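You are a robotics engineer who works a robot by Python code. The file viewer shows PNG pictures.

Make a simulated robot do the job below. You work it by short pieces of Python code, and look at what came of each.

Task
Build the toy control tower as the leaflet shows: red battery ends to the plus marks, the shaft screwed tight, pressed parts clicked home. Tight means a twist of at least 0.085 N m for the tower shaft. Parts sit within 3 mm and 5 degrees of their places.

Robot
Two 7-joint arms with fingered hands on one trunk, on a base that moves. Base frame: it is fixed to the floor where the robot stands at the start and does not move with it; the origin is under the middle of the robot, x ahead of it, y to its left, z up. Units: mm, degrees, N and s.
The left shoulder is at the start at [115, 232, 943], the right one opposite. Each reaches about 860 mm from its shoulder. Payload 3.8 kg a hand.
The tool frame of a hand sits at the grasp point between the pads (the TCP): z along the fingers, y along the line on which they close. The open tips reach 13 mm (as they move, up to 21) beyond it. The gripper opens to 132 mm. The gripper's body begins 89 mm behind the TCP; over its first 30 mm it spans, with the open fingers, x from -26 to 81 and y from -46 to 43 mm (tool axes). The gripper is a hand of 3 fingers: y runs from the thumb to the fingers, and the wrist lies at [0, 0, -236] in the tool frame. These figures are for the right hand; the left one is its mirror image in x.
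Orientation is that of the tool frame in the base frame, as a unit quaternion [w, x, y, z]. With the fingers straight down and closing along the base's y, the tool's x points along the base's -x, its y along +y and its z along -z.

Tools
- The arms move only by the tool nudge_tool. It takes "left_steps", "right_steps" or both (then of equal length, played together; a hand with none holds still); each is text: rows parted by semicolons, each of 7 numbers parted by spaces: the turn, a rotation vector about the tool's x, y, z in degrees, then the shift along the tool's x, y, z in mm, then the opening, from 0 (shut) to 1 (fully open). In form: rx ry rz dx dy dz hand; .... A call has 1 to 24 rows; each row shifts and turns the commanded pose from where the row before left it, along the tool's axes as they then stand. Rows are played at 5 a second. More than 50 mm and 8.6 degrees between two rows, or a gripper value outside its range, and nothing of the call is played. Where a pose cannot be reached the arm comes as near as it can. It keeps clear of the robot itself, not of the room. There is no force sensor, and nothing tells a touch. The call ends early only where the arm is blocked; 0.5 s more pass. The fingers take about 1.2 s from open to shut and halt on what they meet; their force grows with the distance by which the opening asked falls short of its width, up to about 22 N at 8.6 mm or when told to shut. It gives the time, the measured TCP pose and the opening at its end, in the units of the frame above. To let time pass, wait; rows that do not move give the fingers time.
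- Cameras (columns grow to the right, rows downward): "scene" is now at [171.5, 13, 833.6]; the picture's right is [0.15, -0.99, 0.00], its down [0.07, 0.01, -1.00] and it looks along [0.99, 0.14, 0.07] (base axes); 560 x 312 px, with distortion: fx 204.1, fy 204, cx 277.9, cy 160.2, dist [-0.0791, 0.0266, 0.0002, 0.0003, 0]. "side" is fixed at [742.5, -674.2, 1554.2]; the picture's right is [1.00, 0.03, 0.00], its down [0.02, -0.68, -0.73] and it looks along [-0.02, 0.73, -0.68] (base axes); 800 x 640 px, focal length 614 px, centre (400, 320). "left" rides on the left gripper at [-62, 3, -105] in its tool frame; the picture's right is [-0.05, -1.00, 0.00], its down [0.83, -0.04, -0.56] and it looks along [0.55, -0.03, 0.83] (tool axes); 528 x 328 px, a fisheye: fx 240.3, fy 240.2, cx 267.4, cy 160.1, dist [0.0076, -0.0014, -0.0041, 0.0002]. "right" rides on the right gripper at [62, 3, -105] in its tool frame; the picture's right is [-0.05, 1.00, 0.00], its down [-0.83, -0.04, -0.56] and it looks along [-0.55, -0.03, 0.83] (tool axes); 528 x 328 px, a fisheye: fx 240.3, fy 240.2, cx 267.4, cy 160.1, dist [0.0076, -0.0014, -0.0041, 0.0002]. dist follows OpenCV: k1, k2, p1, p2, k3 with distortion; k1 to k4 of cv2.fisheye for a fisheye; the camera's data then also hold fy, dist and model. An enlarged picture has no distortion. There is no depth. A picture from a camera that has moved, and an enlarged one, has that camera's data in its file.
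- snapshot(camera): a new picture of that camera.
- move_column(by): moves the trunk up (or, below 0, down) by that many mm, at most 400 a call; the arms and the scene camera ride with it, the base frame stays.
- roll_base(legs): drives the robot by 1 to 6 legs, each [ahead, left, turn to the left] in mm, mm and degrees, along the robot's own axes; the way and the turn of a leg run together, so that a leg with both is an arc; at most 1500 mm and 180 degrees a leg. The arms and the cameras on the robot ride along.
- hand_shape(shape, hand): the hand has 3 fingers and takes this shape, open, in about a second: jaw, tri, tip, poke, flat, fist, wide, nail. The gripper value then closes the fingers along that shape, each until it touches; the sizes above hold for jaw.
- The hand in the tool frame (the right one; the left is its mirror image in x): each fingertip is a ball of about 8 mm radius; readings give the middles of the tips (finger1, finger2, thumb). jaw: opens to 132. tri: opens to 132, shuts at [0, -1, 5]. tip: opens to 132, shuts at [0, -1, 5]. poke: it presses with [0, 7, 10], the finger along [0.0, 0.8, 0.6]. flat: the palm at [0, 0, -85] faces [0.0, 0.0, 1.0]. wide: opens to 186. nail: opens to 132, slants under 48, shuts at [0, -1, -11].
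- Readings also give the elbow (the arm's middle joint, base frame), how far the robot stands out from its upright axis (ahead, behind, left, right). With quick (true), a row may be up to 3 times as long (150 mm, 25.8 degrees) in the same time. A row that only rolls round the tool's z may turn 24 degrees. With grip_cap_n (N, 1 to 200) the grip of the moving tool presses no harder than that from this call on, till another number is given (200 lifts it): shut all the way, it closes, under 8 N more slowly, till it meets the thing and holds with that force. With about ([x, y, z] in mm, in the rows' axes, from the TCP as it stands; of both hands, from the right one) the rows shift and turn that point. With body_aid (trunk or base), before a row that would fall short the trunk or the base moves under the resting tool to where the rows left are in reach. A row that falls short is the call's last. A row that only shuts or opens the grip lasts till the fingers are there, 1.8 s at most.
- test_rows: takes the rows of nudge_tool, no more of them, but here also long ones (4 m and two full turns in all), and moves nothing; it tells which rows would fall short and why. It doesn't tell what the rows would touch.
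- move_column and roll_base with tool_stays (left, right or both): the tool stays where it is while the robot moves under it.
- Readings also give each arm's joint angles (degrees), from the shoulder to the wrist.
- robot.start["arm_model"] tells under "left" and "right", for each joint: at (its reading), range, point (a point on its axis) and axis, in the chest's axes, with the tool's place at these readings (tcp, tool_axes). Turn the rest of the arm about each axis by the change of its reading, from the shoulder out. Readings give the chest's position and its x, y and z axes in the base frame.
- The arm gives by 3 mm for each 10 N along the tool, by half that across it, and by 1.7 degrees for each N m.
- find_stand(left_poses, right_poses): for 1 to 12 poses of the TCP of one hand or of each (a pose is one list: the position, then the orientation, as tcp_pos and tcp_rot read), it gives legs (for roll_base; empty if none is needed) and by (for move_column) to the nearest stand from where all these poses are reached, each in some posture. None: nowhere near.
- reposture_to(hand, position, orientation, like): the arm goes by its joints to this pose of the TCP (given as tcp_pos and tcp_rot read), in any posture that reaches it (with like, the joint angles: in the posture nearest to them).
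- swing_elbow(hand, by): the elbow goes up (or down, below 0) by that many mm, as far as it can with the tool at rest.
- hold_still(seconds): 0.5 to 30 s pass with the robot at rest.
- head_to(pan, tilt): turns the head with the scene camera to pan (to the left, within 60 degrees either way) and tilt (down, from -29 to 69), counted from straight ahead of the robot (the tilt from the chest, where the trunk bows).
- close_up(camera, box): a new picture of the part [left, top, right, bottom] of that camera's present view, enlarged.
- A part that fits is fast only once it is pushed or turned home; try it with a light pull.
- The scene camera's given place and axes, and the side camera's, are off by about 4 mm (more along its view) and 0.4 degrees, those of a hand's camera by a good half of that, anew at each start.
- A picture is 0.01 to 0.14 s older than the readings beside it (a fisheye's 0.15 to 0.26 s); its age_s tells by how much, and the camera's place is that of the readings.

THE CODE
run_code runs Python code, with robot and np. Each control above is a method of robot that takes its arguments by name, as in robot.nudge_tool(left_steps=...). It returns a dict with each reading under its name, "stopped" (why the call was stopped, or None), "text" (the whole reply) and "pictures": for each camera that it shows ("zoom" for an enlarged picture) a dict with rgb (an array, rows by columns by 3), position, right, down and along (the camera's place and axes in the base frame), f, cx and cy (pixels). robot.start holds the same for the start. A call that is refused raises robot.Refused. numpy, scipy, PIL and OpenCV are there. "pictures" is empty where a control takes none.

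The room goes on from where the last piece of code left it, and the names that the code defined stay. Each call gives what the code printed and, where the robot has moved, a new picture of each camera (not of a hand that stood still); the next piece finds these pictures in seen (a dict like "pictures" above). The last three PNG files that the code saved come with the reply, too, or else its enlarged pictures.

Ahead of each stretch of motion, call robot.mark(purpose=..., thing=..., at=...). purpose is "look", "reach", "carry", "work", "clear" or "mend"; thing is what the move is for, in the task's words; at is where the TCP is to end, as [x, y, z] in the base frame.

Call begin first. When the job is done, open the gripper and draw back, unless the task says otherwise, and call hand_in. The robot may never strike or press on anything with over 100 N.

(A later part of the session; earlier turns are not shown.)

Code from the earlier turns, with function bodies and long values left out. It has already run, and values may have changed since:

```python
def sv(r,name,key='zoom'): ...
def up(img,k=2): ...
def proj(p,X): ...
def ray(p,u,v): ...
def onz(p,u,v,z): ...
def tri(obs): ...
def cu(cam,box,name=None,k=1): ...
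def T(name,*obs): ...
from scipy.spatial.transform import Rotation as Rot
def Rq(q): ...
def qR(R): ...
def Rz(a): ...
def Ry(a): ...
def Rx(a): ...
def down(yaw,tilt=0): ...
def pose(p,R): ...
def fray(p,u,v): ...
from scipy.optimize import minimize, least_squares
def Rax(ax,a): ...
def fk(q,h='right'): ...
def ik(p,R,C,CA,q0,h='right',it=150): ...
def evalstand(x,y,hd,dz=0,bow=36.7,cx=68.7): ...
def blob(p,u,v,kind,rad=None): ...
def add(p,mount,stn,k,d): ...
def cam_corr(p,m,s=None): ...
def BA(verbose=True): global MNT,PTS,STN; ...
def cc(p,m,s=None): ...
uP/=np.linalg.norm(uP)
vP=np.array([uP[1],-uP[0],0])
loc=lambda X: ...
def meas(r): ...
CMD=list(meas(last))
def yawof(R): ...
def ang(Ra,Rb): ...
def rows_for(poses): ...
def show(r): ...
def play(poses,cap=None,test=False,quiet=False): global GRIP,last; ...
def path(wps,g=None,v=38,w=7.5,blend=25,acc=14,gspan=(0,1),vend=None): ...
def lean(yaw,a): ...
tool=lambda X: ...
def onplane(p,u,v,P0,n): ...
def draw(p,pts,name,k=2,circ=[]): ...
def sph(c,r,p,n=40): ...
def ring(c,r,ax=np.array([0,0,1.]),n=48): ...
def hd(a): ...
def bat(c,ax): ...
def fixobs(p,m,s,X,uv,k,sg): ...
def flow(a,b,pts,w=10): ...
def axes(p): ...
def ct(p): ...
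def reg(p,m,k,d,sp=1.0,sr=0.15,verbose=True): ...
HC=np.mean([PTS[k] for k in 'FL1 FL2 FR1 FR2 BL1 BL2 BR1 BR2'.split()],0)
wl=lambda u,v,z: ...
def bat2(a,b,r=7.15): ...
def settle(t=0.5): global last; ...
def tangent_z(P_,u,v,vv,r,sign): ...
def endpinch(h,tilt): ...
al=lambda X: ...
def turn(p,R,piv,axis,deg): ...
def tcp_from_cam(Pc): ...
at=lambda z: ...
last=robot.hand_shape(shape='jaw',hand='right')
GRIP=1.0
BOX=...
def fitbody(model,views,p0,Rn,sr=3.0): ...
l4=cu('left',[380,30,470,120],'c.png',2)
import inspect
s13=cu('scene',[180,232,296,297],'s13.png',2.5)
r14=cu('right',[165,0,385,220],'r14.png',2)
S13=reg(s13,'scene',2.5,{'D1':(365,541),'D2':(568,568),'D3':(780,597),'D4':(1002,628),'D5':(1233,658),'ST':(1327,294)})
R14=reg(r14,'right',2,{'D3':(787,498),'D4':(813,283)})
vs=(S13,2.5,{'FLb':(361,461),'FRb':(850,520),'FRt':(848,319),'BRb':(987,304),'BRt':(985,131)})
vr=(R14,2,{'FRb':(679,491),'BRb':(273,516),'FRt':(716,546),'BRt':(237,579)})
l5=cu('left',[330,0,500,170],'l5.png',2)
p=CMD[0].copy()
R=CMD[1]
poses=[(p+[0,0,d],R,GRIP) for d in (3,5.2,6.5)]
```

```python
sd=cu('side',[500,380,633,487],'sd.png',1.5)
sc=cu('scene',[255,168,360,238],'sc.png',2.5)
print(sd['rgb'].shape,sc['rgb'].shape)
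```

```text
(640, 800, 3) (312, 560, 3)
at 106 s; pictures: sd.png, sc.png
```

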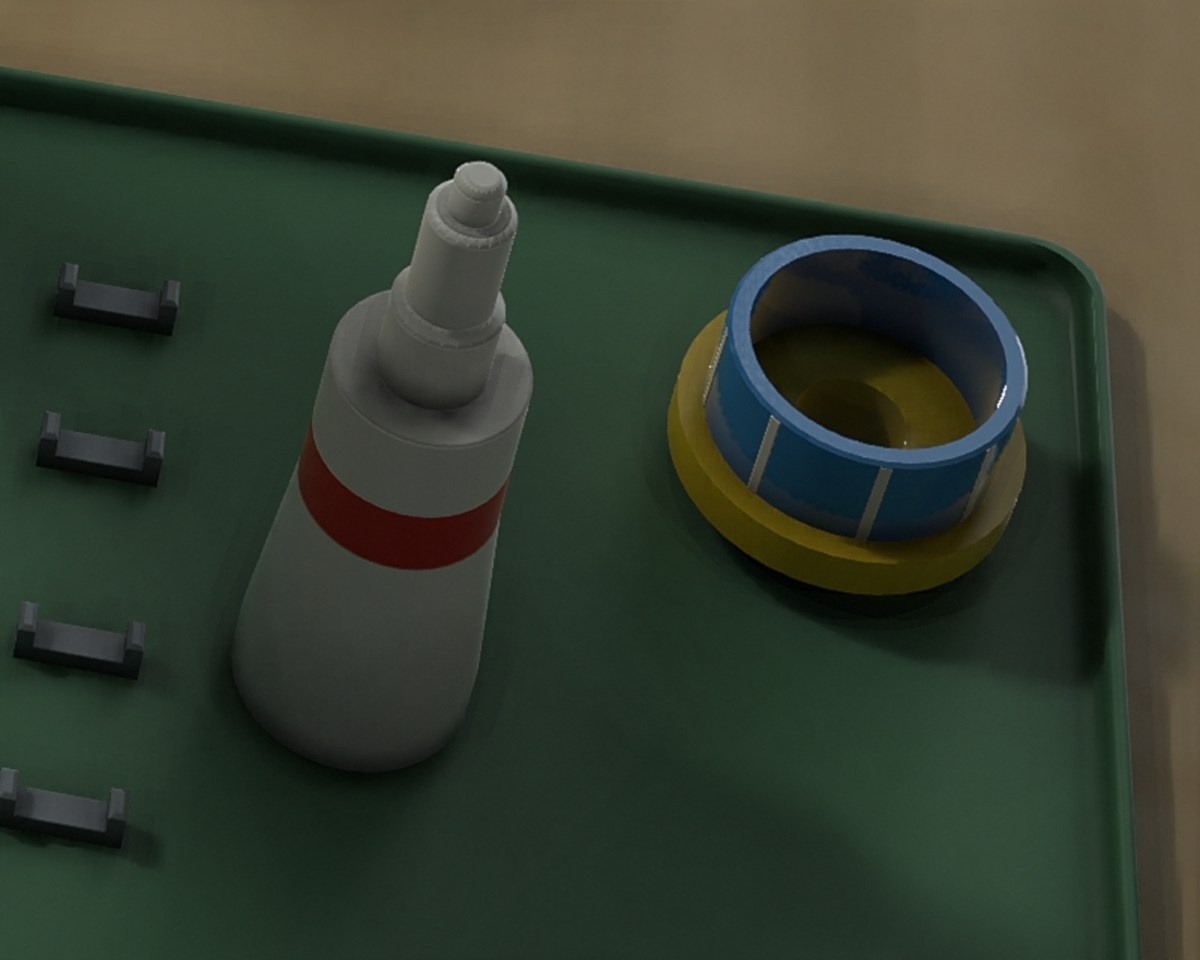

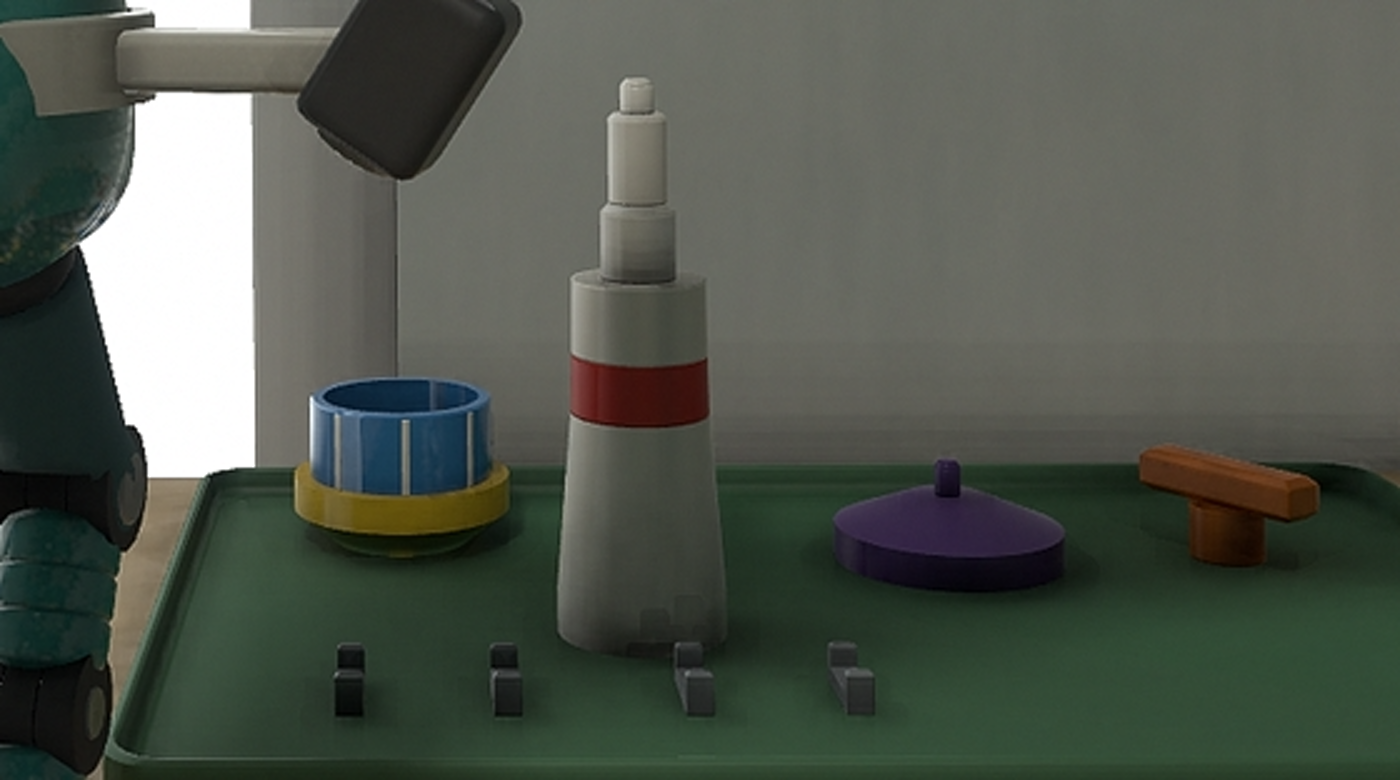

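```python
SD=cc(sd,'side'); SC=cc(sc,'scene')
SHT=T('shaft top',(SD,481/1.5,180/1.5),(SC,636/2.5,80/2.5))
SHs=T('shoulder centre',(SD,430/1.5,368/1.5),(SC,638.5/2.5,279/2.5))
CABT=T('cab top',(SD,877/1.5,348/1.5),(SC,399/2.5,396/2.5))
def prof(P,k,axis_xy,pts):
    n=np.r_[axis_xy-P['position'][:2],0]; n/=np.linalg.norm(n)
    for nm,(a,b) in pts.items():
        X=[]
        for u,v in (a,b):
            d=ray(P,u/k,v/k); t=(np.r_[axis_xy,0]-P['position'])@n/(d@n); X.append(P['position']+t*d)
        print(nm,'dia %.1f'%np.linalg.norm(X[0][:2]-X[1][:2]),'z %.1f'%((X[0][2]+X[1][2])/2),'h %.1f'%((X[0][2]+X[1][2])/2-764.9),'c',(X[0]+X[1])[:2]/2)
prof(SC,2.5,SHT[:2],{'top':((620,80),(652,80)),'step3':((607,114),(666,114)),'step2':((600,207),(675,207)),'shoulder':((570,279),(707,279)),'redtop':((570,353),(708,353)),'redbot':((568,414),(710,414)),'base':((557,630),(727,630))})
prof(SC,2.5,CABT[:2],{'top':((310,396),(489,396)),'fl top':((294,473),(509,473)),'fl bot':((295,509),(510,509)),'foot':((340,540),(465,540))})
prof(SC,2.5,np.array([981.4,-216.2]),{'peg top':((934,462),(959,462)),'peg bot':((934,494),(959,494)),'rim top':((834,527),(1065,530)),'rim bot':((834,560),(1065,563))})
prof(SC,2.5,np.array([969,-289.]),{'foot top':((1189,503),(1265,505)),'foot bot':((1189,555),(1265,557))})
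```

```text
shaft top [ 941.12 -121.54  895.71] [0.7 0.7]
shoulder centre [ 940.97 -121.48  848.44] [0.4 0.4]
cab top [1030.3   -79.39  803.34] [0.5 0.5]
top dia 7.6 z 896.1 h 131.2 c [ 941.26 -121.07]
step3 dia 14.0 z 888.0 h 123.1 c [ 941.25 -121.11]
step2 dia 17.8 z 865.8 h 100.9 c [ 941.24 -121.14]
shoulder dia 32.5 z 848.7 h 83.8 c [ 941.22 -121.19]
redtop dia 32.7 z 831.0 h 66.1 c [ 941.23 -121.15]
redbot dia 33.6 z 816.4 h 51.5 c [ 941.27 -121.03]
base dia 40.3 z 764.9 h 0.0 c [ 941.2  -121.25]
top dia 49.2 z 803.7 h 38.8 c [1030.34  -79.16]
fl top dia 59.1 z 782.5 h 17.6 c [1030.28  -79.52]
fl bot dia 59.1 z 772.6 h 7.7 c [1030.24  -79.7 ]
foot dia 34.4 z 764.1 h -0.8 c [1030.25  -79.64]
peg top dia 6.4 z 790.6 h 25.7 c [ 981.21 -216.62]
peg bot dia 6.4 z 782.1 h 17.2 c [ 981.24 -216.55]
rim top dia 58.9 z 773.0 h 8.1 c [ 981.11 -216.85]
rim bot dia 58.9 z 764.3 h -0.6 c [ 981.14 -216.78]
foot top dia 18.7 z 778.9 h 14.0 c [ 968.82 -289.3 ]
foot bot dia 18.7 z 765.2 h 0.3 c [ 968.88 -289.2 ]
at 106 s; pictures: none, as the robot has not moved
```

```python
SHX=np.array([941.1,-121.3])
p=CMD[0].copy(); R=CMD[1]
Rs=down(200)
tgt=np.r_[SHX,925.]-Rs@np.array([0,1.0,0])
sv=(CMD[0].copy(),CMD[1].copy(),GRIP)
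GRIP=0.5
ps=path([(p+[0,0,45],R),(np.array([790,-5,915.]),down(105)),(np.array([880,-75,932.]),down(155)),(tgt,Rs)],g=0.5,v=40,w=8.2,blend=20,acc=16)
GRIP=sv[2]
poses=[(p,R,0.5)]+ps
print(len(poses)); 
for a in poses: print(a[0],round(yawof(a[1]),1))
play(poses,test=True)
```

```text
21
[735.7   39.17 798.54] 67.3
[735.7   39.17 809.1 ] 67.3
[736.31  38.67 833.5 ] 67.8
[744.28  32.19 854.83] 73.3
[755.76  22.85 869.94] 81.2
[767.24  13.51 885.05] 89.2
[778.73   4.17 900.16] 97.2
[790.65  -5.45 913.38] 105.1
[804.6  -16.36 917.76] 113.1
[818.94 -27.51 920.47] 121.1
[833.29 -38.67 923.18] 129.0
[847.63 -49.82 925.89] 137.0
[861.97 -60.98 928.59] 145.0
[876.16 -72.   931.13] 153.0
[887.99 -80.97 931.08] 160.9
[898.75 -89.   929.84] 168.9
[909.51 -97.03 928.6 ] 176.9
[ 920.26 -105.06  927.36] -175.2
[ 930.73 -112.87  926.16] -167.4
[ 937.83 -118.18  925.34] -162.2
[ 940.76 -120.36  925.  ] -160.0
every row is in reach
right fingertips at the last pose, as now bent (base frame): [[963.0, -148.0, 921.0], [940.0, -156.0, 921.0], [929.0, -89.0, 922.0]]
at 106 s; pictures: scene, side
```

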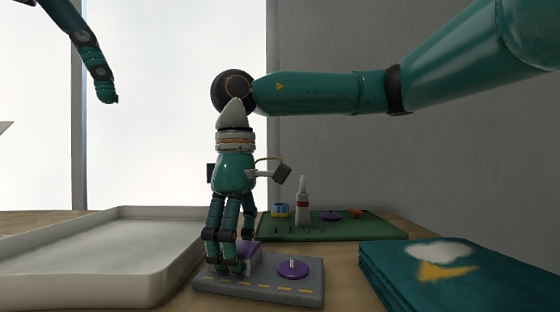

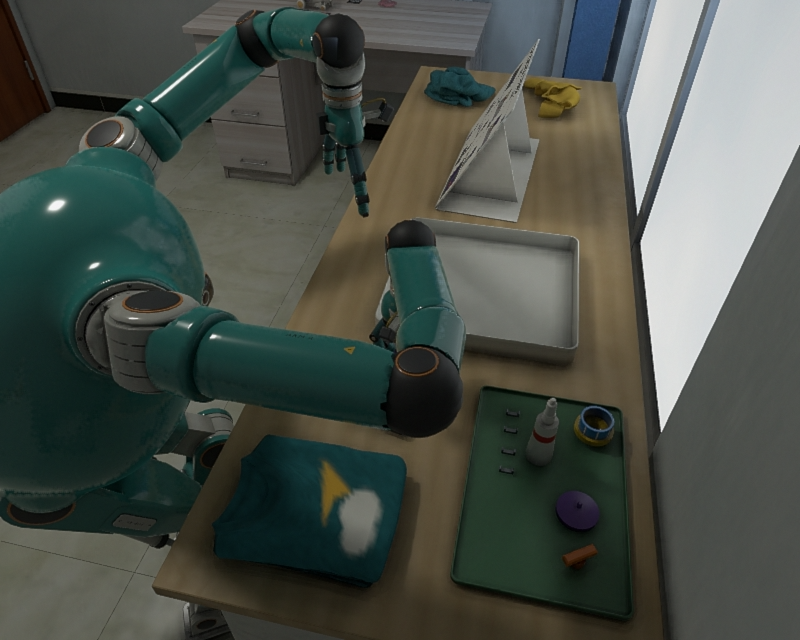

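```python
robot.mark(purpose='clear',thing='terminal building',at=[735.7,39.2,800])
p=CMD[0].copy(); R=CMD[1]
play([(p,R,0.5)],quiet=True)
Rs=down(200)
tg=np.r_[SHX,840.5]-Rs@np.array([0,1.0,0])+[0.5,0,0]
robot.mark(purpose='reach',thing='tower shaft',at=tg.round(1).tolist())
ps=path([(p+[0,0,45],R),(np.array([790,-5,915.]),down(105)),(np.array([880,-75,935.]),down(155)),(np.r_[tg[:2],930],down(192)),(tg,Rs)],g=0.44,v=40,w=8.3,blend=20,acc=16,gspan=(0.5,0.9))
print(len(ps))
for a in ps[-8:]: print(a[0],round(yawof(a[1]),1),round(a[2],2))
if len(ps)<=24:
    play(ps); settle()
    r16=cu('right',[154,20,374,240],'r16.png',2)
    sd=cu('side',[480,360,613,467],'sd.png',1.5)
    sc=cu('scene',[255,168,360,238],'sc.png',2.5)
```

```text
21
[892.67 -84.38 933.97] 162.7 0.47
[906.09 -94.32 932.87] 170.8 0.46
[ 919.51 -104.26  931.77] 178.9 0.46
[ 932.94 -114.2   930.68] -173.0 0.45
[ 941.06 -120.21  914.58] -166.7 0.44
[ 941.26 -120.36  877.08] -163.3 0.44
[ 941.26 -120.36  851.17] -161.0 0.44
[ 941.26 -120.36  840.5 ] -160.0 0.44
t 111.4 stop None | tcp [ 941.7 -121.9  841.5] yaw -160.3 | err [ 0.44 -1.54  1.  ] rot [-0.25, 0.07, -0.3] | gap 58.7 [[12.2, 36.4, 5.0], [-12.3, 37.8, 4.8], [0.2, -37.8, 4.2]] | q [102.8, 84.1, -67.4, 83.1, -83.6, 90.8, -61.2]
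t 111.9 stop None | tcp [ 942.1 -122.1  841.5] yaw -160.3 | err [ 0.84 -1.74  1.  ] rot [-0.23, -0.04, -0.3] | gap 58.7 [[12.2, 36.4, 5.0], [-12.3, 37.8, 4.8], [0.2, -37.8, 4.2]] | q [102.8, 84.1, -67.3, 83.0, -83.6, 90.8, -61.2]
at 112 s; pictures: scene, right, side, r16.png, sd.png, sc.png
```

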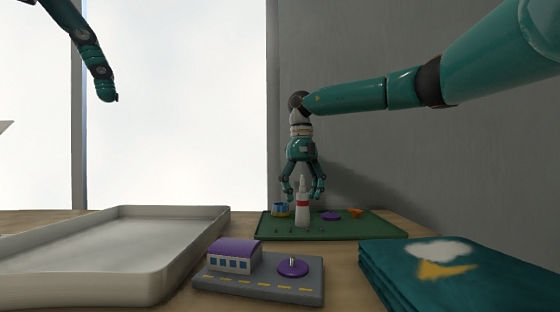

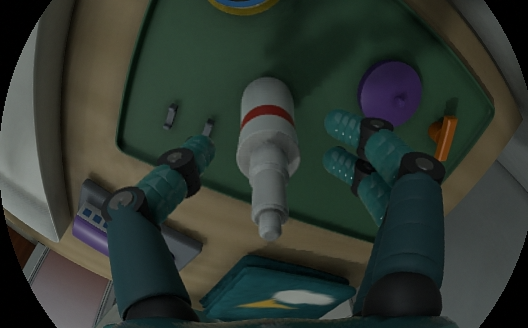

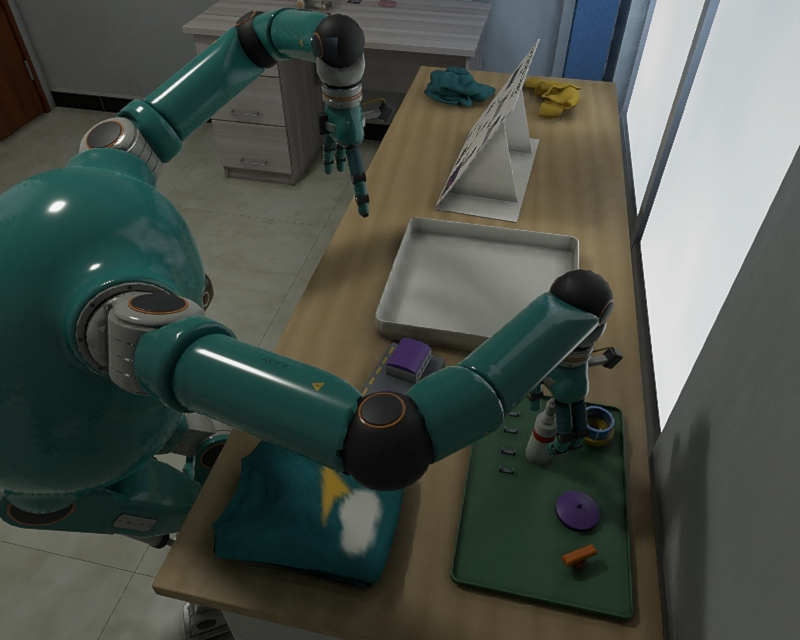

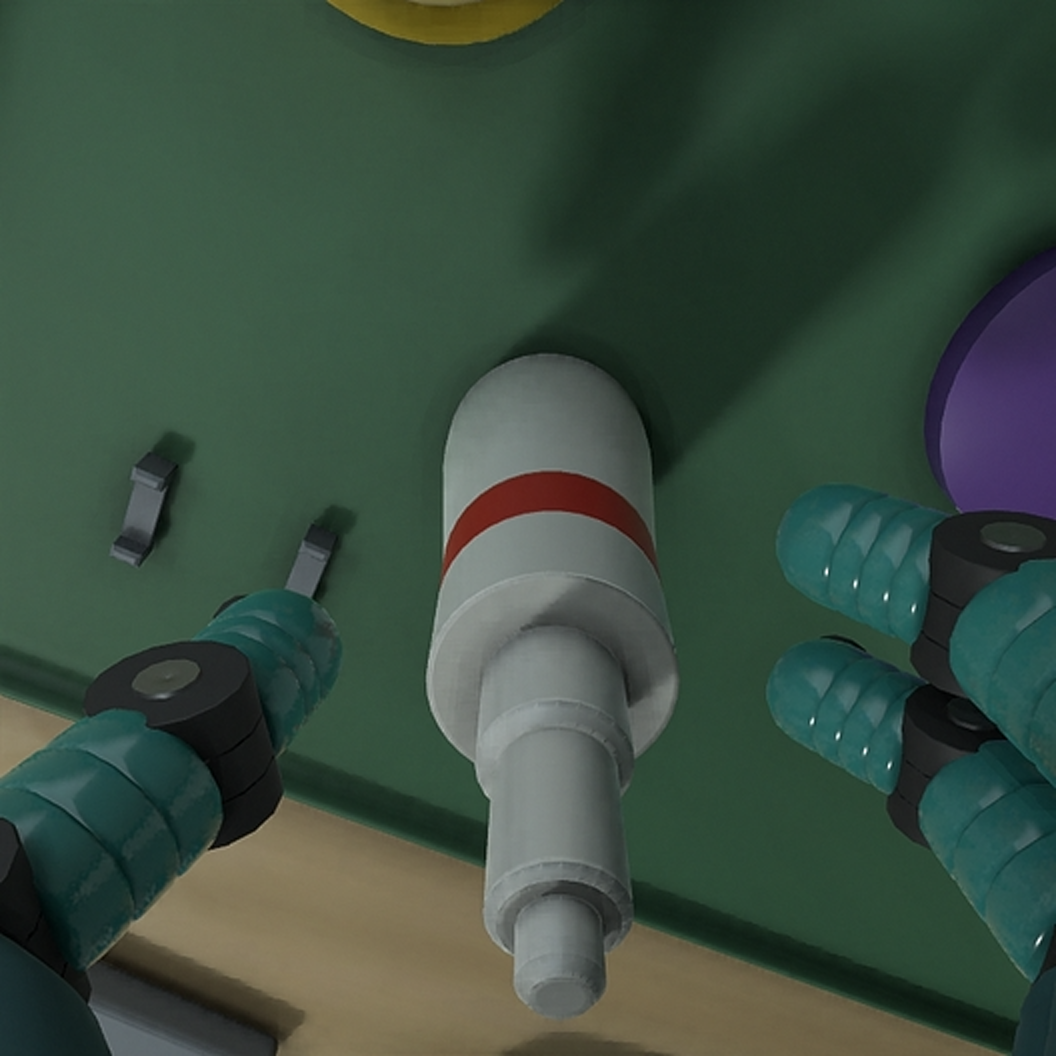

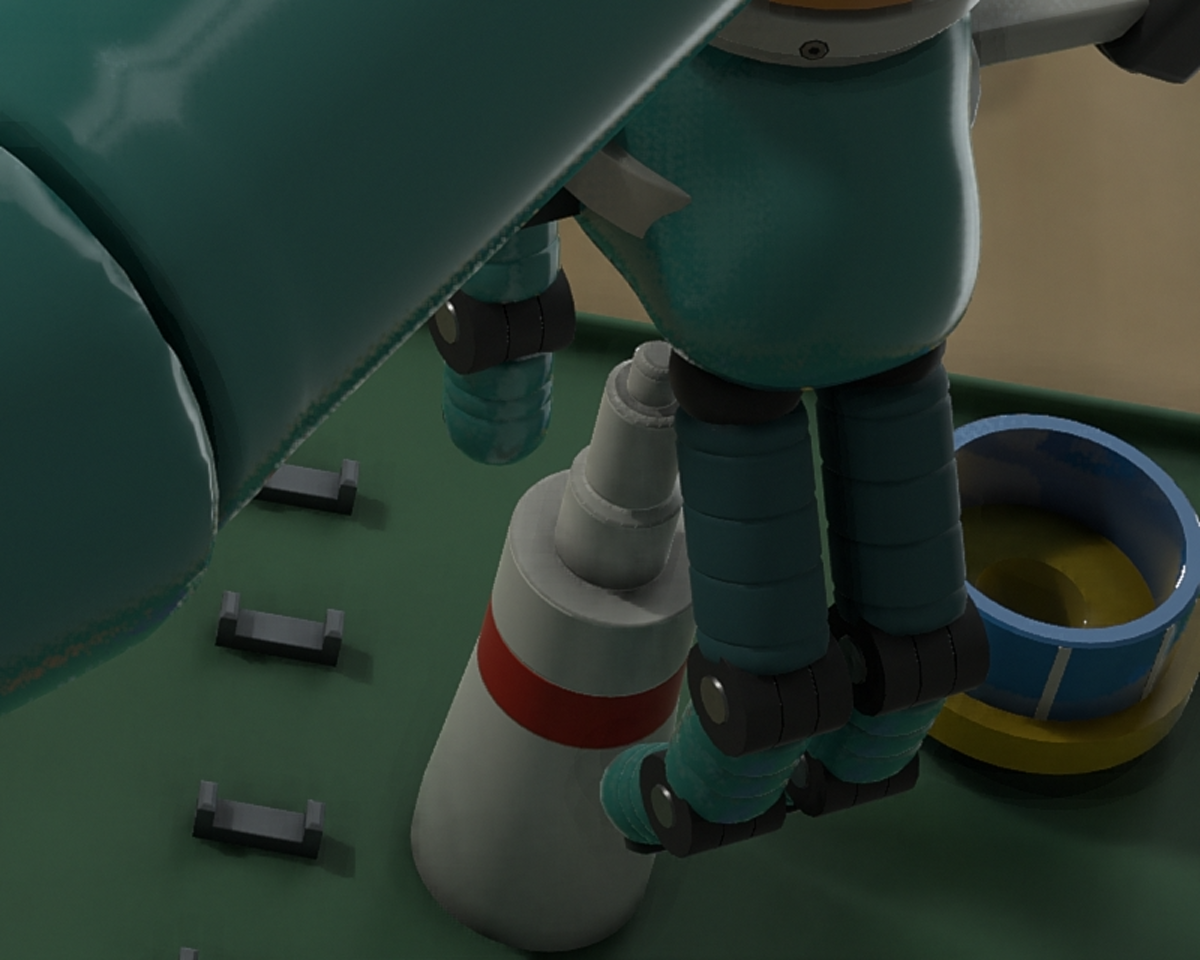

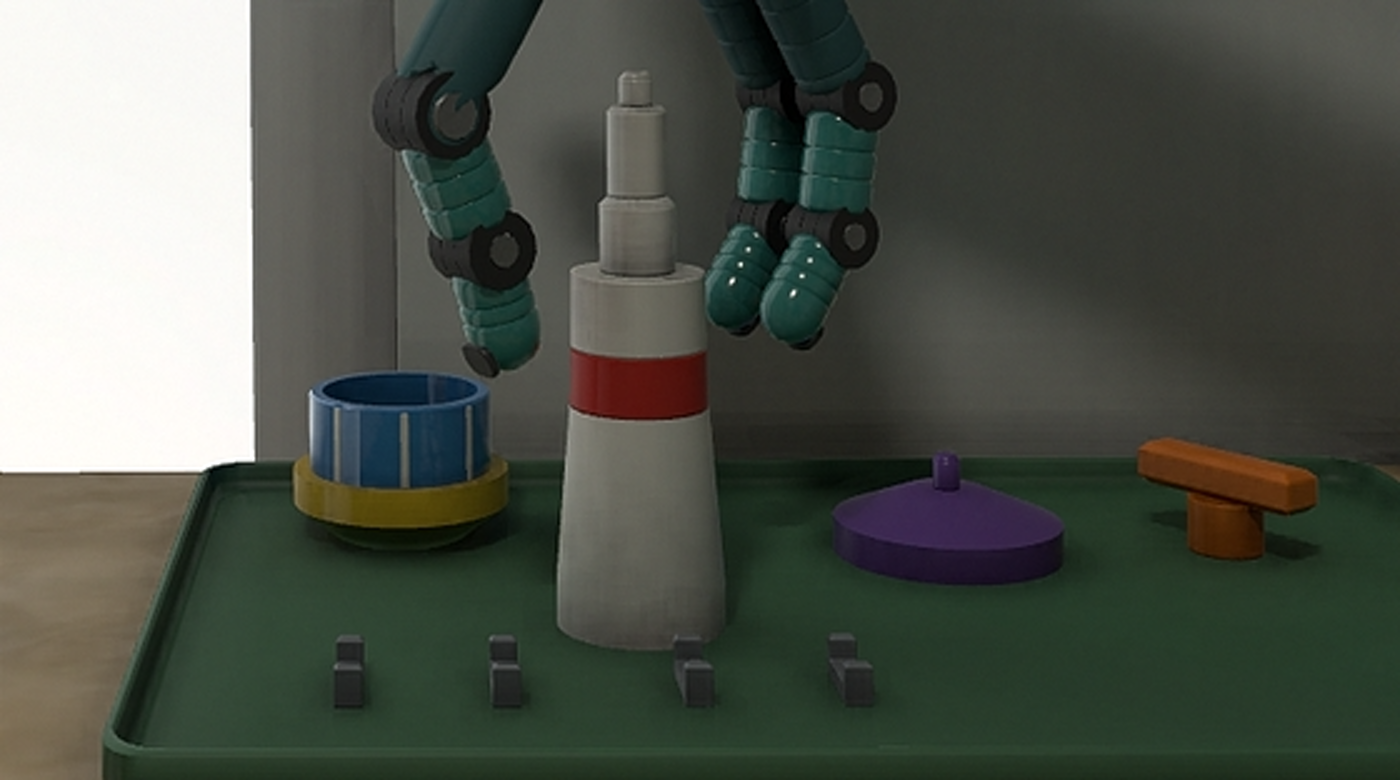

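```python
from scipy.ndimage import map_coordinates, gaussian_filter
def frame(t):
    return Rot.from_rotvec(np.radians([t[0],t[1],0])).as_matrix()
def ringpts(c,ax,h,r,P,a0,a1,n=24):
    cc_=c+ax*h; e=P['position']-cc_; e-=ax*(e@ax); e/=np.linalg.norm(e); f=np.cross(ax,e)
    t=np.radians(np.linspace(a0,a1,n))[:,None]
    return cc_+r*(e*np.cos(t)+f*np.sin(t))
def linepts(c,ax,h0,r0,h1,r1,P,side,n=12):
    out=[]
    for s in np.linspace(0,1,n):
        h=h0+(h1-h0)*s; r=r0+(r1-r0)*s; cc_=c+ax*h; e=P['position']-cc_; dz=e@ax; e=e-ax*dz; D=np.linalg.norm(e); e/=D; f=np.cross(ax,e)
        k=(r1-r0)/(h1-h0); ca=np.clip((r+k*dz)/D,-1,1); out.append(cc_+r*(e*ca+side*f*np.sqrt(1-ca*ca)))
    return np.array(out)
def feat(c,ax,P,F):
    return ringpts(c,ax,F[1],F[2],P,F[3],F[4]) if F[0]=='r' else linepts(c,ax,F[1],F[2],F[3],F[4],P,F[5])
def edges(P,U,sr):
    im=gaussian_filter(np.sqrt(P['rgb'].astype(float)+4),(0.7,0.7,0))
    Tn=np.gradient(U,axis=0); Tn/=np.linalg.norm(Tn,axis=1)[:,None]; N=np.c_[-Tn[:,1],Tn[:,0]]
    s=np.arange(-sr,sr+.01,0.25); G=0
    for ch in range(3):
        v=0
        for o in (-1,0,1):
            Q=U[:,None,:]+o*Tn[:,None,:]+s[None,:,None]*N[:,None,:]-0.5
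            v=v+map_coordinates(im[...,ch],[Q[...,1],Q[...,0]],order=3,mode='nearest')
        G=G+np.gradient(v,axis=1)**2
    j=G.argmax(1); ok=(j>0)&(j<len(s)-1)&(U[:,0]>2)&(U[:,1]>2)&(U[:,0]<im.shape[1]-2)&(U[:,1]<im.shape[0]-2)
    return U+s[j][:,None]*N,N,ok
def fitrev(views,c0,up_=np.array([0,0,1.]),st=3.0,sz=None,srs=(5,3,2),name=None,k=2,t0=(0,0)):
    x=np.r_[c0,t0].astype(float); ax=lambda x:frame(x[3:])@up_
    for sr in srs:
        M=[(P,F)+edges(P,proj(P,feat(x[:3],ax(x),P,F)),sr) for P,Fs in views for F in Fs]
        def f(x):
            o=[x[3:]/st]+([[(x[2]-c0[2])/sz]] if sz else [])
            for P,F,E,N,ok in M: o.append((((proj(P,feat(x[:3],ax(x),P,F))-E)*N).sum(1))[ok]/0.6)
            return np.concatenate(o)
        s=least_squares(f,x,loss='cauchy'); x=s.x
    res=[round(float(np.median((((proj(P,feat(x[:3],ax(x),P,F))-E)*N).sum(1))[ok])),1) if ok.any() else None for P,F,E,N,ok in M]
    print('c',x[:3],'axis',np.round(ax(x)*57.3,2),'res',res)
    if name:
        for i,(P,Fs) in enumerate(views): draw(P,np.vstack([feat(x[:3],ax(x),P,F) for F in Fs]),f'{name}{i}.png',k)
    return x[:3],ax(x)
SH_R=[('r',0,20.15,-60,60),('r',51.5,16.8,-65,65),('r',66.1,16.35,-65,65),('r',83.8,16.25,-130,130),('l',104,7,121,7,1),('l',104,7,121,7,-1),('l',124.5,3.8,129,3.8,1),('l',124.5,3.8,129,3.8,-1)]
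SH_S=[('r',0,20.15,-60,60),('r',51.5,16.8,-65,65),('r',66.1,16.35,-65,65),('l',2,20.0,50,16.9,1),('l',2,20.0,50,16.9,-1),('l',104,7,121,7,1),('l',104,7,121,7,-1)]
pm,Rm=meas(last)
c0=Rm.T@(np.r_[SHX,764.9]-pm); print(c0)
cT,aT=fitrev([(ct(r16),SH_R)],c0,np.array([0,0,-1.]),st=0.3,srs=(8,4,2),name='f')
print('axis at tips',cT+aT*72)
cS,aS=fitrev([(cc(sc,'scene'),SH_S)],np.r_[SHX,764.9],st=0.3)
```

```text
[-0.62 -1.39 76.6 ]
c [-1.02 -1.21 78.45] axis [  0.06   0.14 -57.3 ] res [-0.1, 1.3, -0.2, 0.2, -0.3, 0.4, -1.3, 1.1]
axis at tips [-0.94 -1.04  6.45]
c [ 938.91 -120.7   765.82] axis [ 0.03  0.05 57.3 ] res [-0.1, 0.5, -0.3, 0.0, 0.1, 1.8, -0.2]
at 112 s; pictures: f0.png
```

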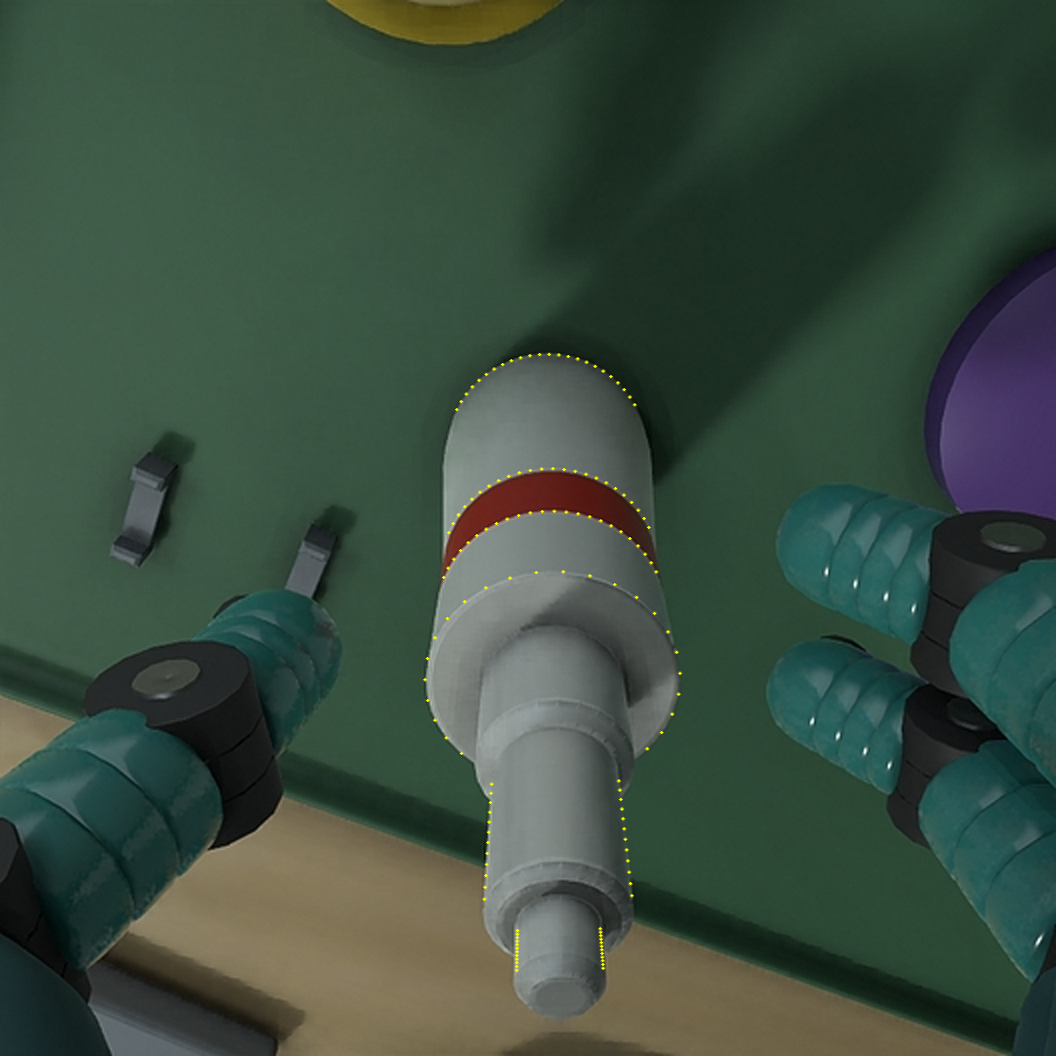

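```python
C16=ct(r16)
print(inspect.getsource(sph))
pts=[]
for t in last['right_fingertips']: pts+=list(sph(C16,np.array(t),8)) if 'p' in inspect.signature(sph).parameters or len(inspect.signature(sph).parameters)>=3 else []
draw(C16,pts,'f0.png',2)
cT,aT=fitrev([(C16,SH_R)],np.array([-0.5,-1.2,76.6]),np.array([0,0,-1.]),st=0.3,sz=0.05,srs=(5,3,2))
```

```text
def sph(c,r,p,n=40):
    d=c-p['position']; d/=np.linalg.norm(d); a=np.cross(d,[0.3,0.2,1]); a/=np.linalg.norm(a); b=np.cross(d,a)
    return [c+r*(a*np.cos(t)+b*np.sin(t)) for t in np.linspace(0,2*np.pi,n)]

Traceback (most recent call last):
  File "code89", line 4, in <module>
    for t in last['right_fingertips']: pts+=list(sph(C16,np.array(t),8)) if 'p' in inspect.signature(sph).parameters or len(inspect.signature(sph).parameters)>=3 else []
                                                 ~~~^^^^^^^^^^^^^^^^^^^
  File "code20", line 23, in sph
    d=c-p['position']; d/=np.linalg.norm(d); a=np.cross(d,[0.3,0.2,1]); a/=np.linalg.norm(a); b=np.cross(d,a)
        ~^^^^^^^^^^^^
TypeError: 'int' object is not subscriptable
at 112 s; pictures: none, as the robot has not moved
```

```python
pts=[]
for t in last['right_fingertips']: pts+=sph(np.array(t),8,C16)
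draw(C16,pts,'f0.png',2)
cT,aT=fitrev([(C16,SH_R)],np.array([-0.5,-1.2,76.6]),np.array([0,0,-1.]),st=0.3,sz=0.05,srs=(5,3,2))
```

```text
c [-0.59 -1.19 76.61] axis [  0.26   0.15 -57.3 ] res [-0.2, 1.2, -0.2, 0.0, 0.2, -0.1, -1.1, 0.7]
at 112 s; pictures: f0.png
```

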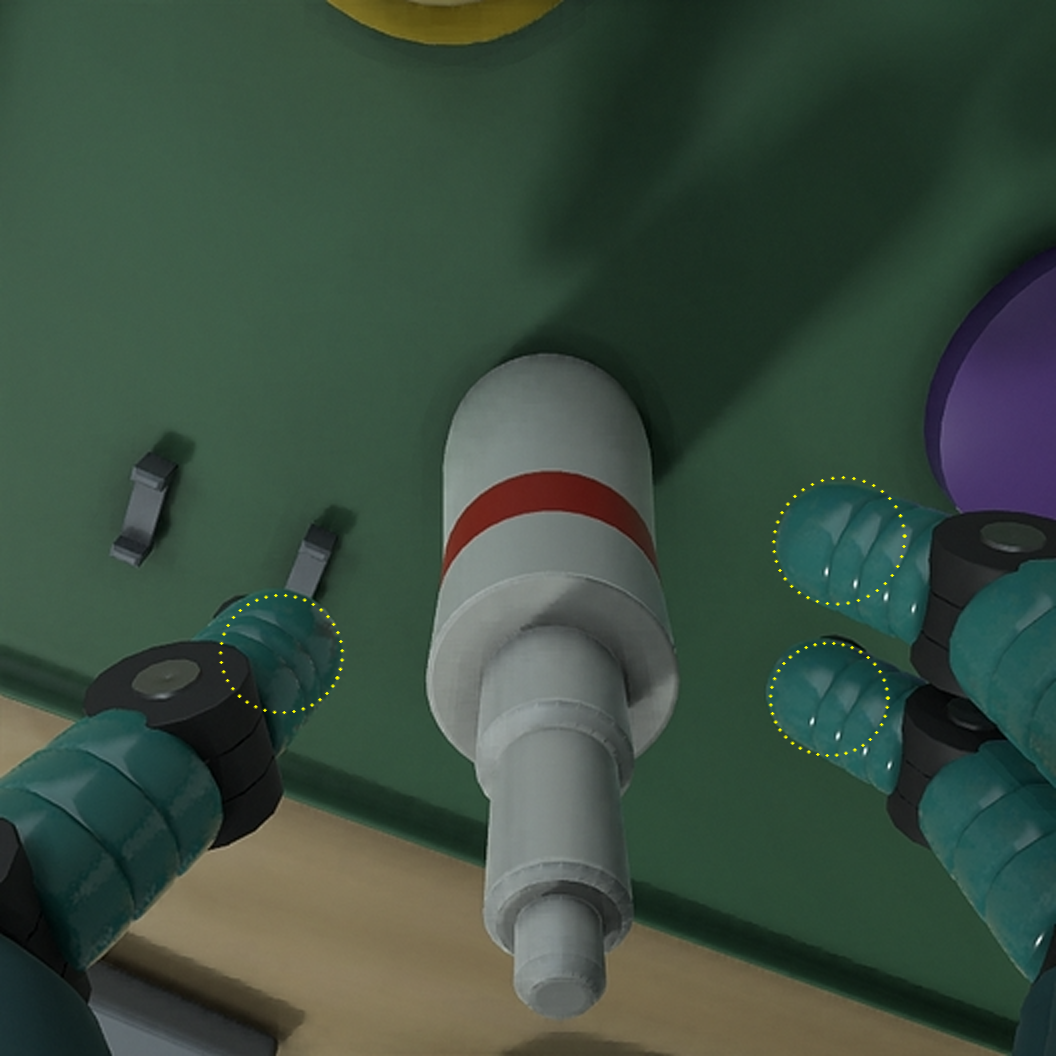

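```python
p=CMD[0].copy(); R=CMD[1]
q=p+R@np.array([-0.3,-2.2,0])
play([(q,R,0.36),(q,R,0.12)],cap=10); 
robot.mark(purpose='carry',thing='tower shaft',at=[705,-38,880])
play([(q+[0,0,5],R,0.12),(q+[0,0,17],R,0.12),(q+[0,0,30],R,0.12)]); settle()
r17=cu('right',[154,20,374,240],'r17.png',2)
sc=cu('scene',[255,160,360,230],'sc.png',2.5)
cT,aT=fitrev([(ct(r17),SH_R)],np.array([-0.3,1.0,76.6]),np.array([0,0,-1.]),st=3,sz=0.7,srs=(8,4,2),name='f')
```

```text
t 113.1 stop None | tcp [ 941.4 -119.7  842.1] yaw -160.3 | err [ 1.18 -1.3   1.6 ] rot [-0.25, 0.07, -0.3] | gap 26.5 [[11.5, 20.9, 5.1], [-11.8, 20.9, 5.5], [-0.3, -20.9, 3.6]] | q [102.8, 83.9, -67.3, 83.1, -83.7, 90.8, -60.8]
t 114.1 stop None | tcp [ 939.4 -118.6  872.4] yaw -160.3 | err [-0.82 -0.2   1.9 ] rot [-0.23, -0.04, -0.3] | gap 26.4 [[12.8, 20.1, 5.3], [-11.8, 20.9, 5.5], [-0.3, -20.9, 3.6]] | q [105.7, 84.1, -66.0, 82.3, -83.1, 95.0, -60.9]
t 114.6 stop None | tcp [ 939.5 -118.6  872.3] yaw -160.3 | err [-0.72 -0.2   1.8 ] rot [-0.23, -0.04, -0.3] | gap 26.4 [[12.8, 20.1, 5.3], [-11.8, 20.9, 5.5], [-0.3, -20.9, 3.6]] | q [105.7, 84.1, -66.0, 82.3, -83.1, 95.0, -60.9]
c [-2.03 -0.46 78.95] axis [ -0.06   1.57 -57.28] res [-0.0, 0.7, -1.1, -0.4, 0.4, 0.7, -0.0, -0.8]
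at 115 s; pictures: scene, right, side, r17.png, sc.png, f0.png
```

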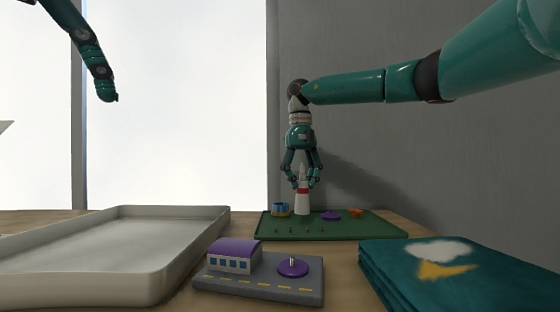

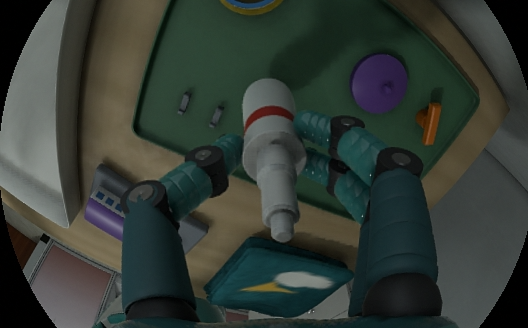

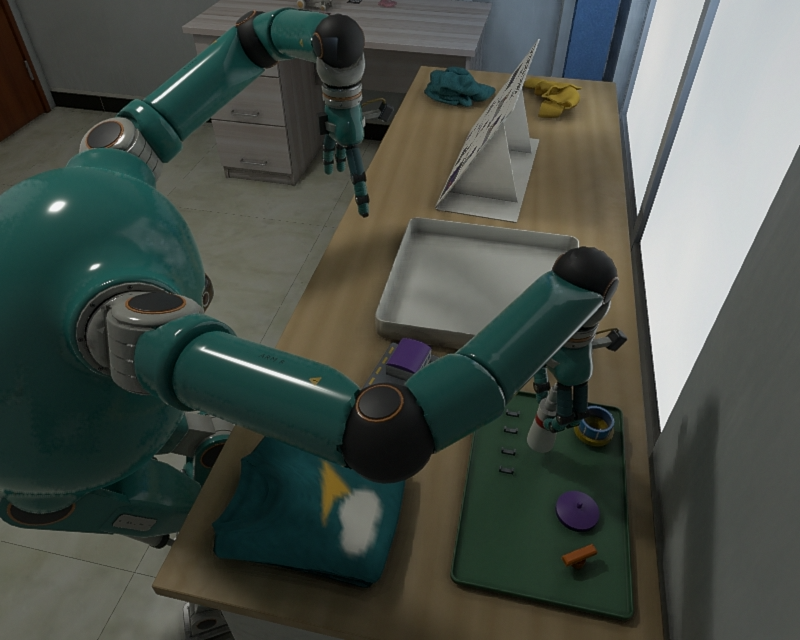

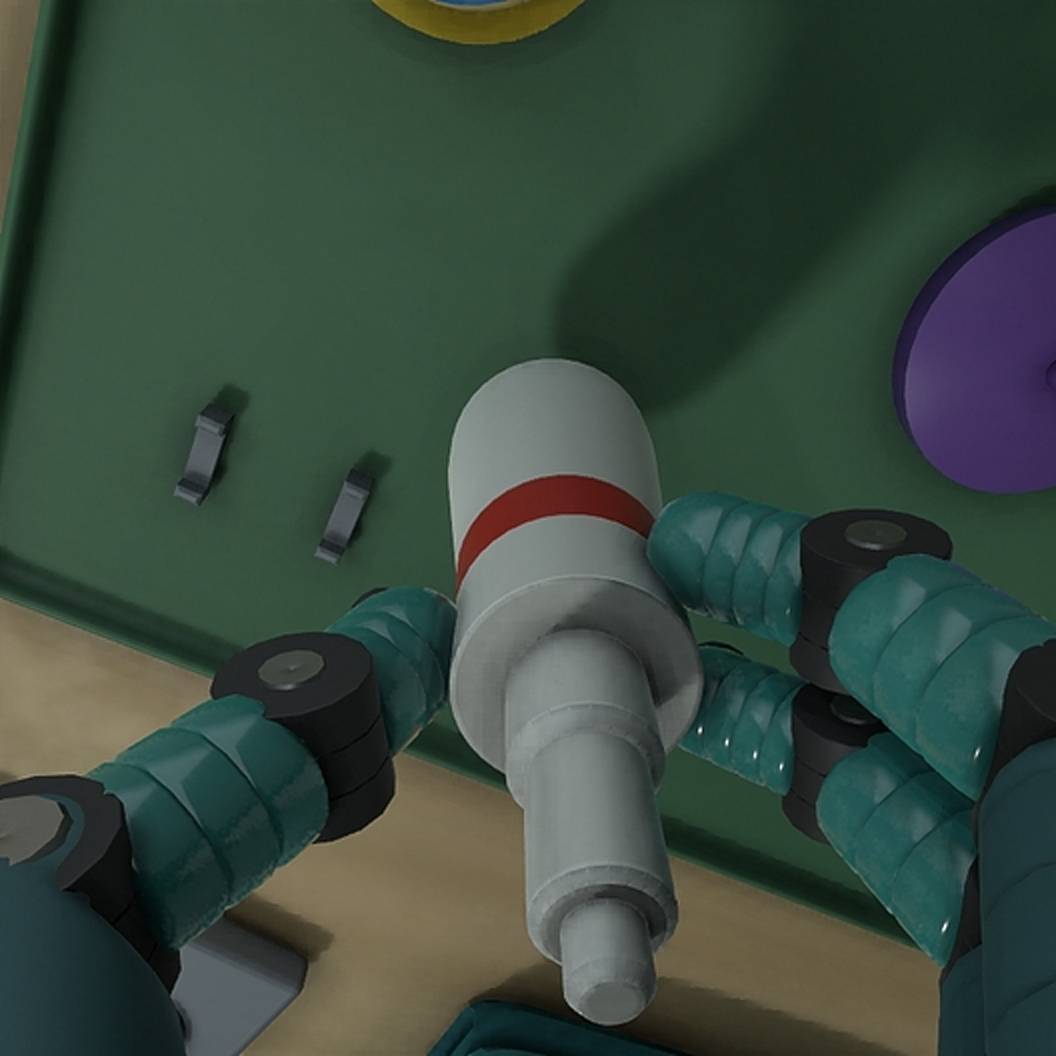

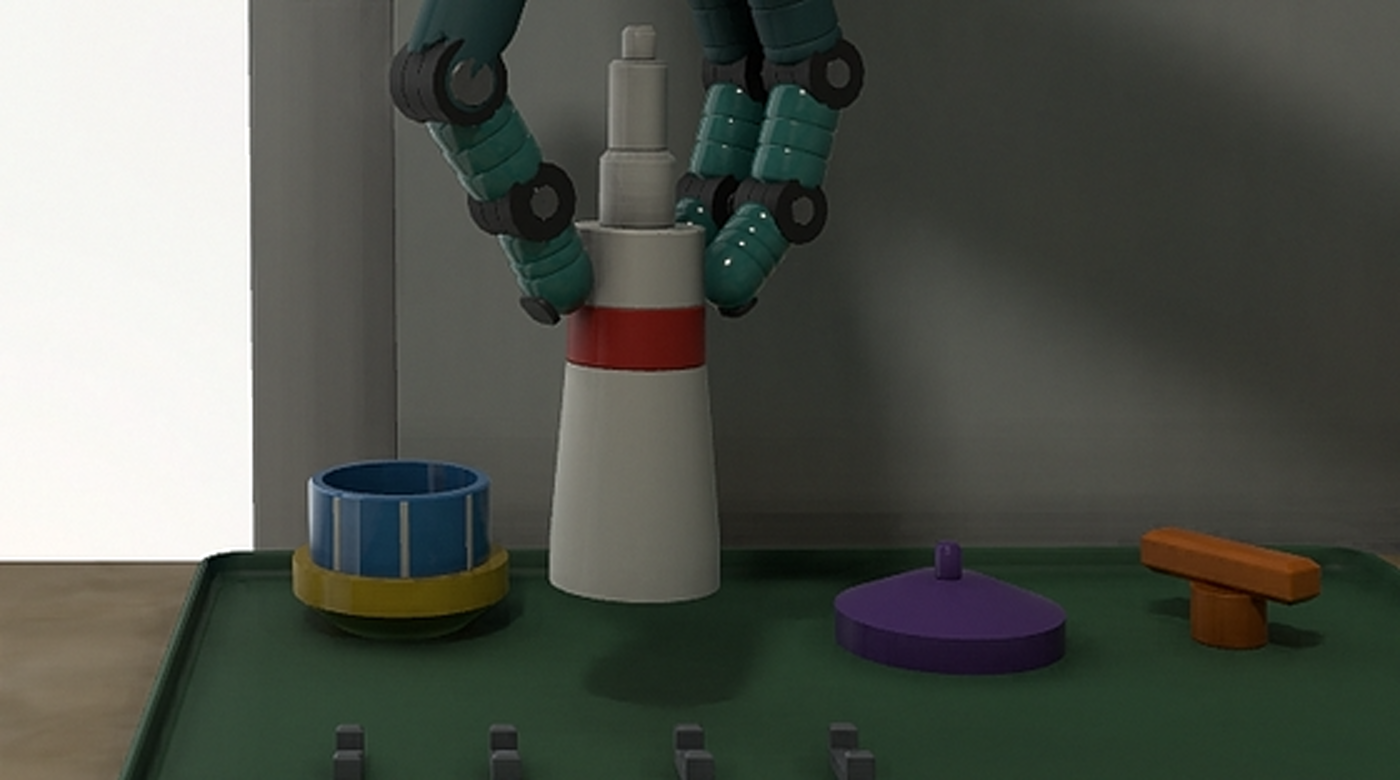

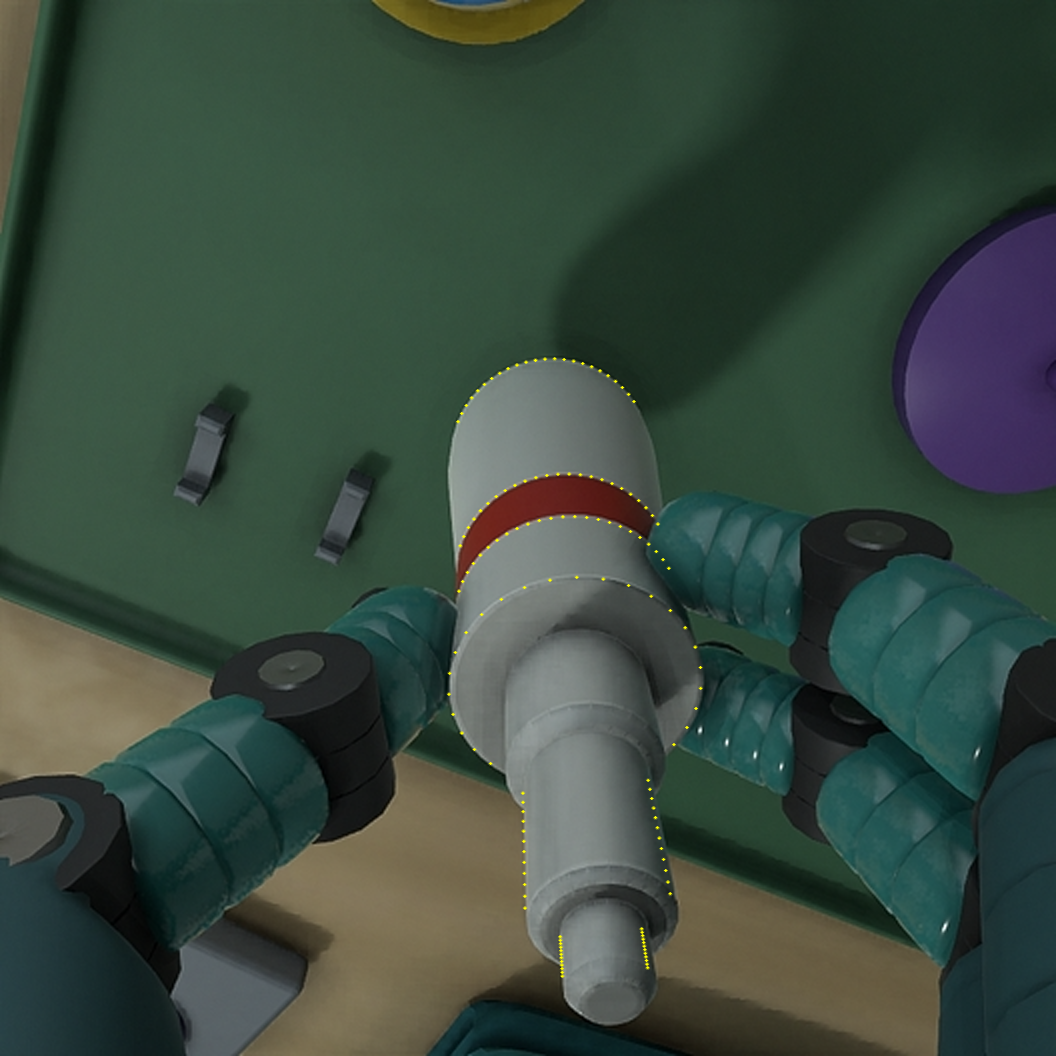

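```python
sd=cu('side',[480,360,613,467],'sd.png',1.5)
pm,Rm=meas(last)
SH_D=[('r',0,20.15,-60,20),('r',51.5,16.8,-70,-10),('l',2,20.0,50,16.9,-1),('l',2,20.0,25,18.5,1)]
c0=pm+Rm@np.array([-1.5,-0.5,77.5]); print(c0,Rm@aT*57.3)
Rr=cc(r17,'right')
cB,aB=fitrev([(cc(sc,'scene'),SH_S),(cc(sd,'side'),SH_D)],c0,st=3,srs=(6,4,2),name='f',k=1.5)
print('tool',Rm.T@(cB-pm),Rm.T@aB*57.3)
```

```text
[ 937.97 -118.94  794.8 ] [ 0.43 -1.27 57.28]
c [ 938.89 -119.63  796.75] axis [ 1.64 -1.13 57.27] res [-0.3, 0.7, -0.0, 0.1, 0.8, 1.5, -0.4, -0.2, 0.0, 0.7, -1.7]
tool [-0.87  0.46 75.55] [  1.12   1.84 -57.26]
at 115 s; pictures: sd.png, f0.png, f1.png
```

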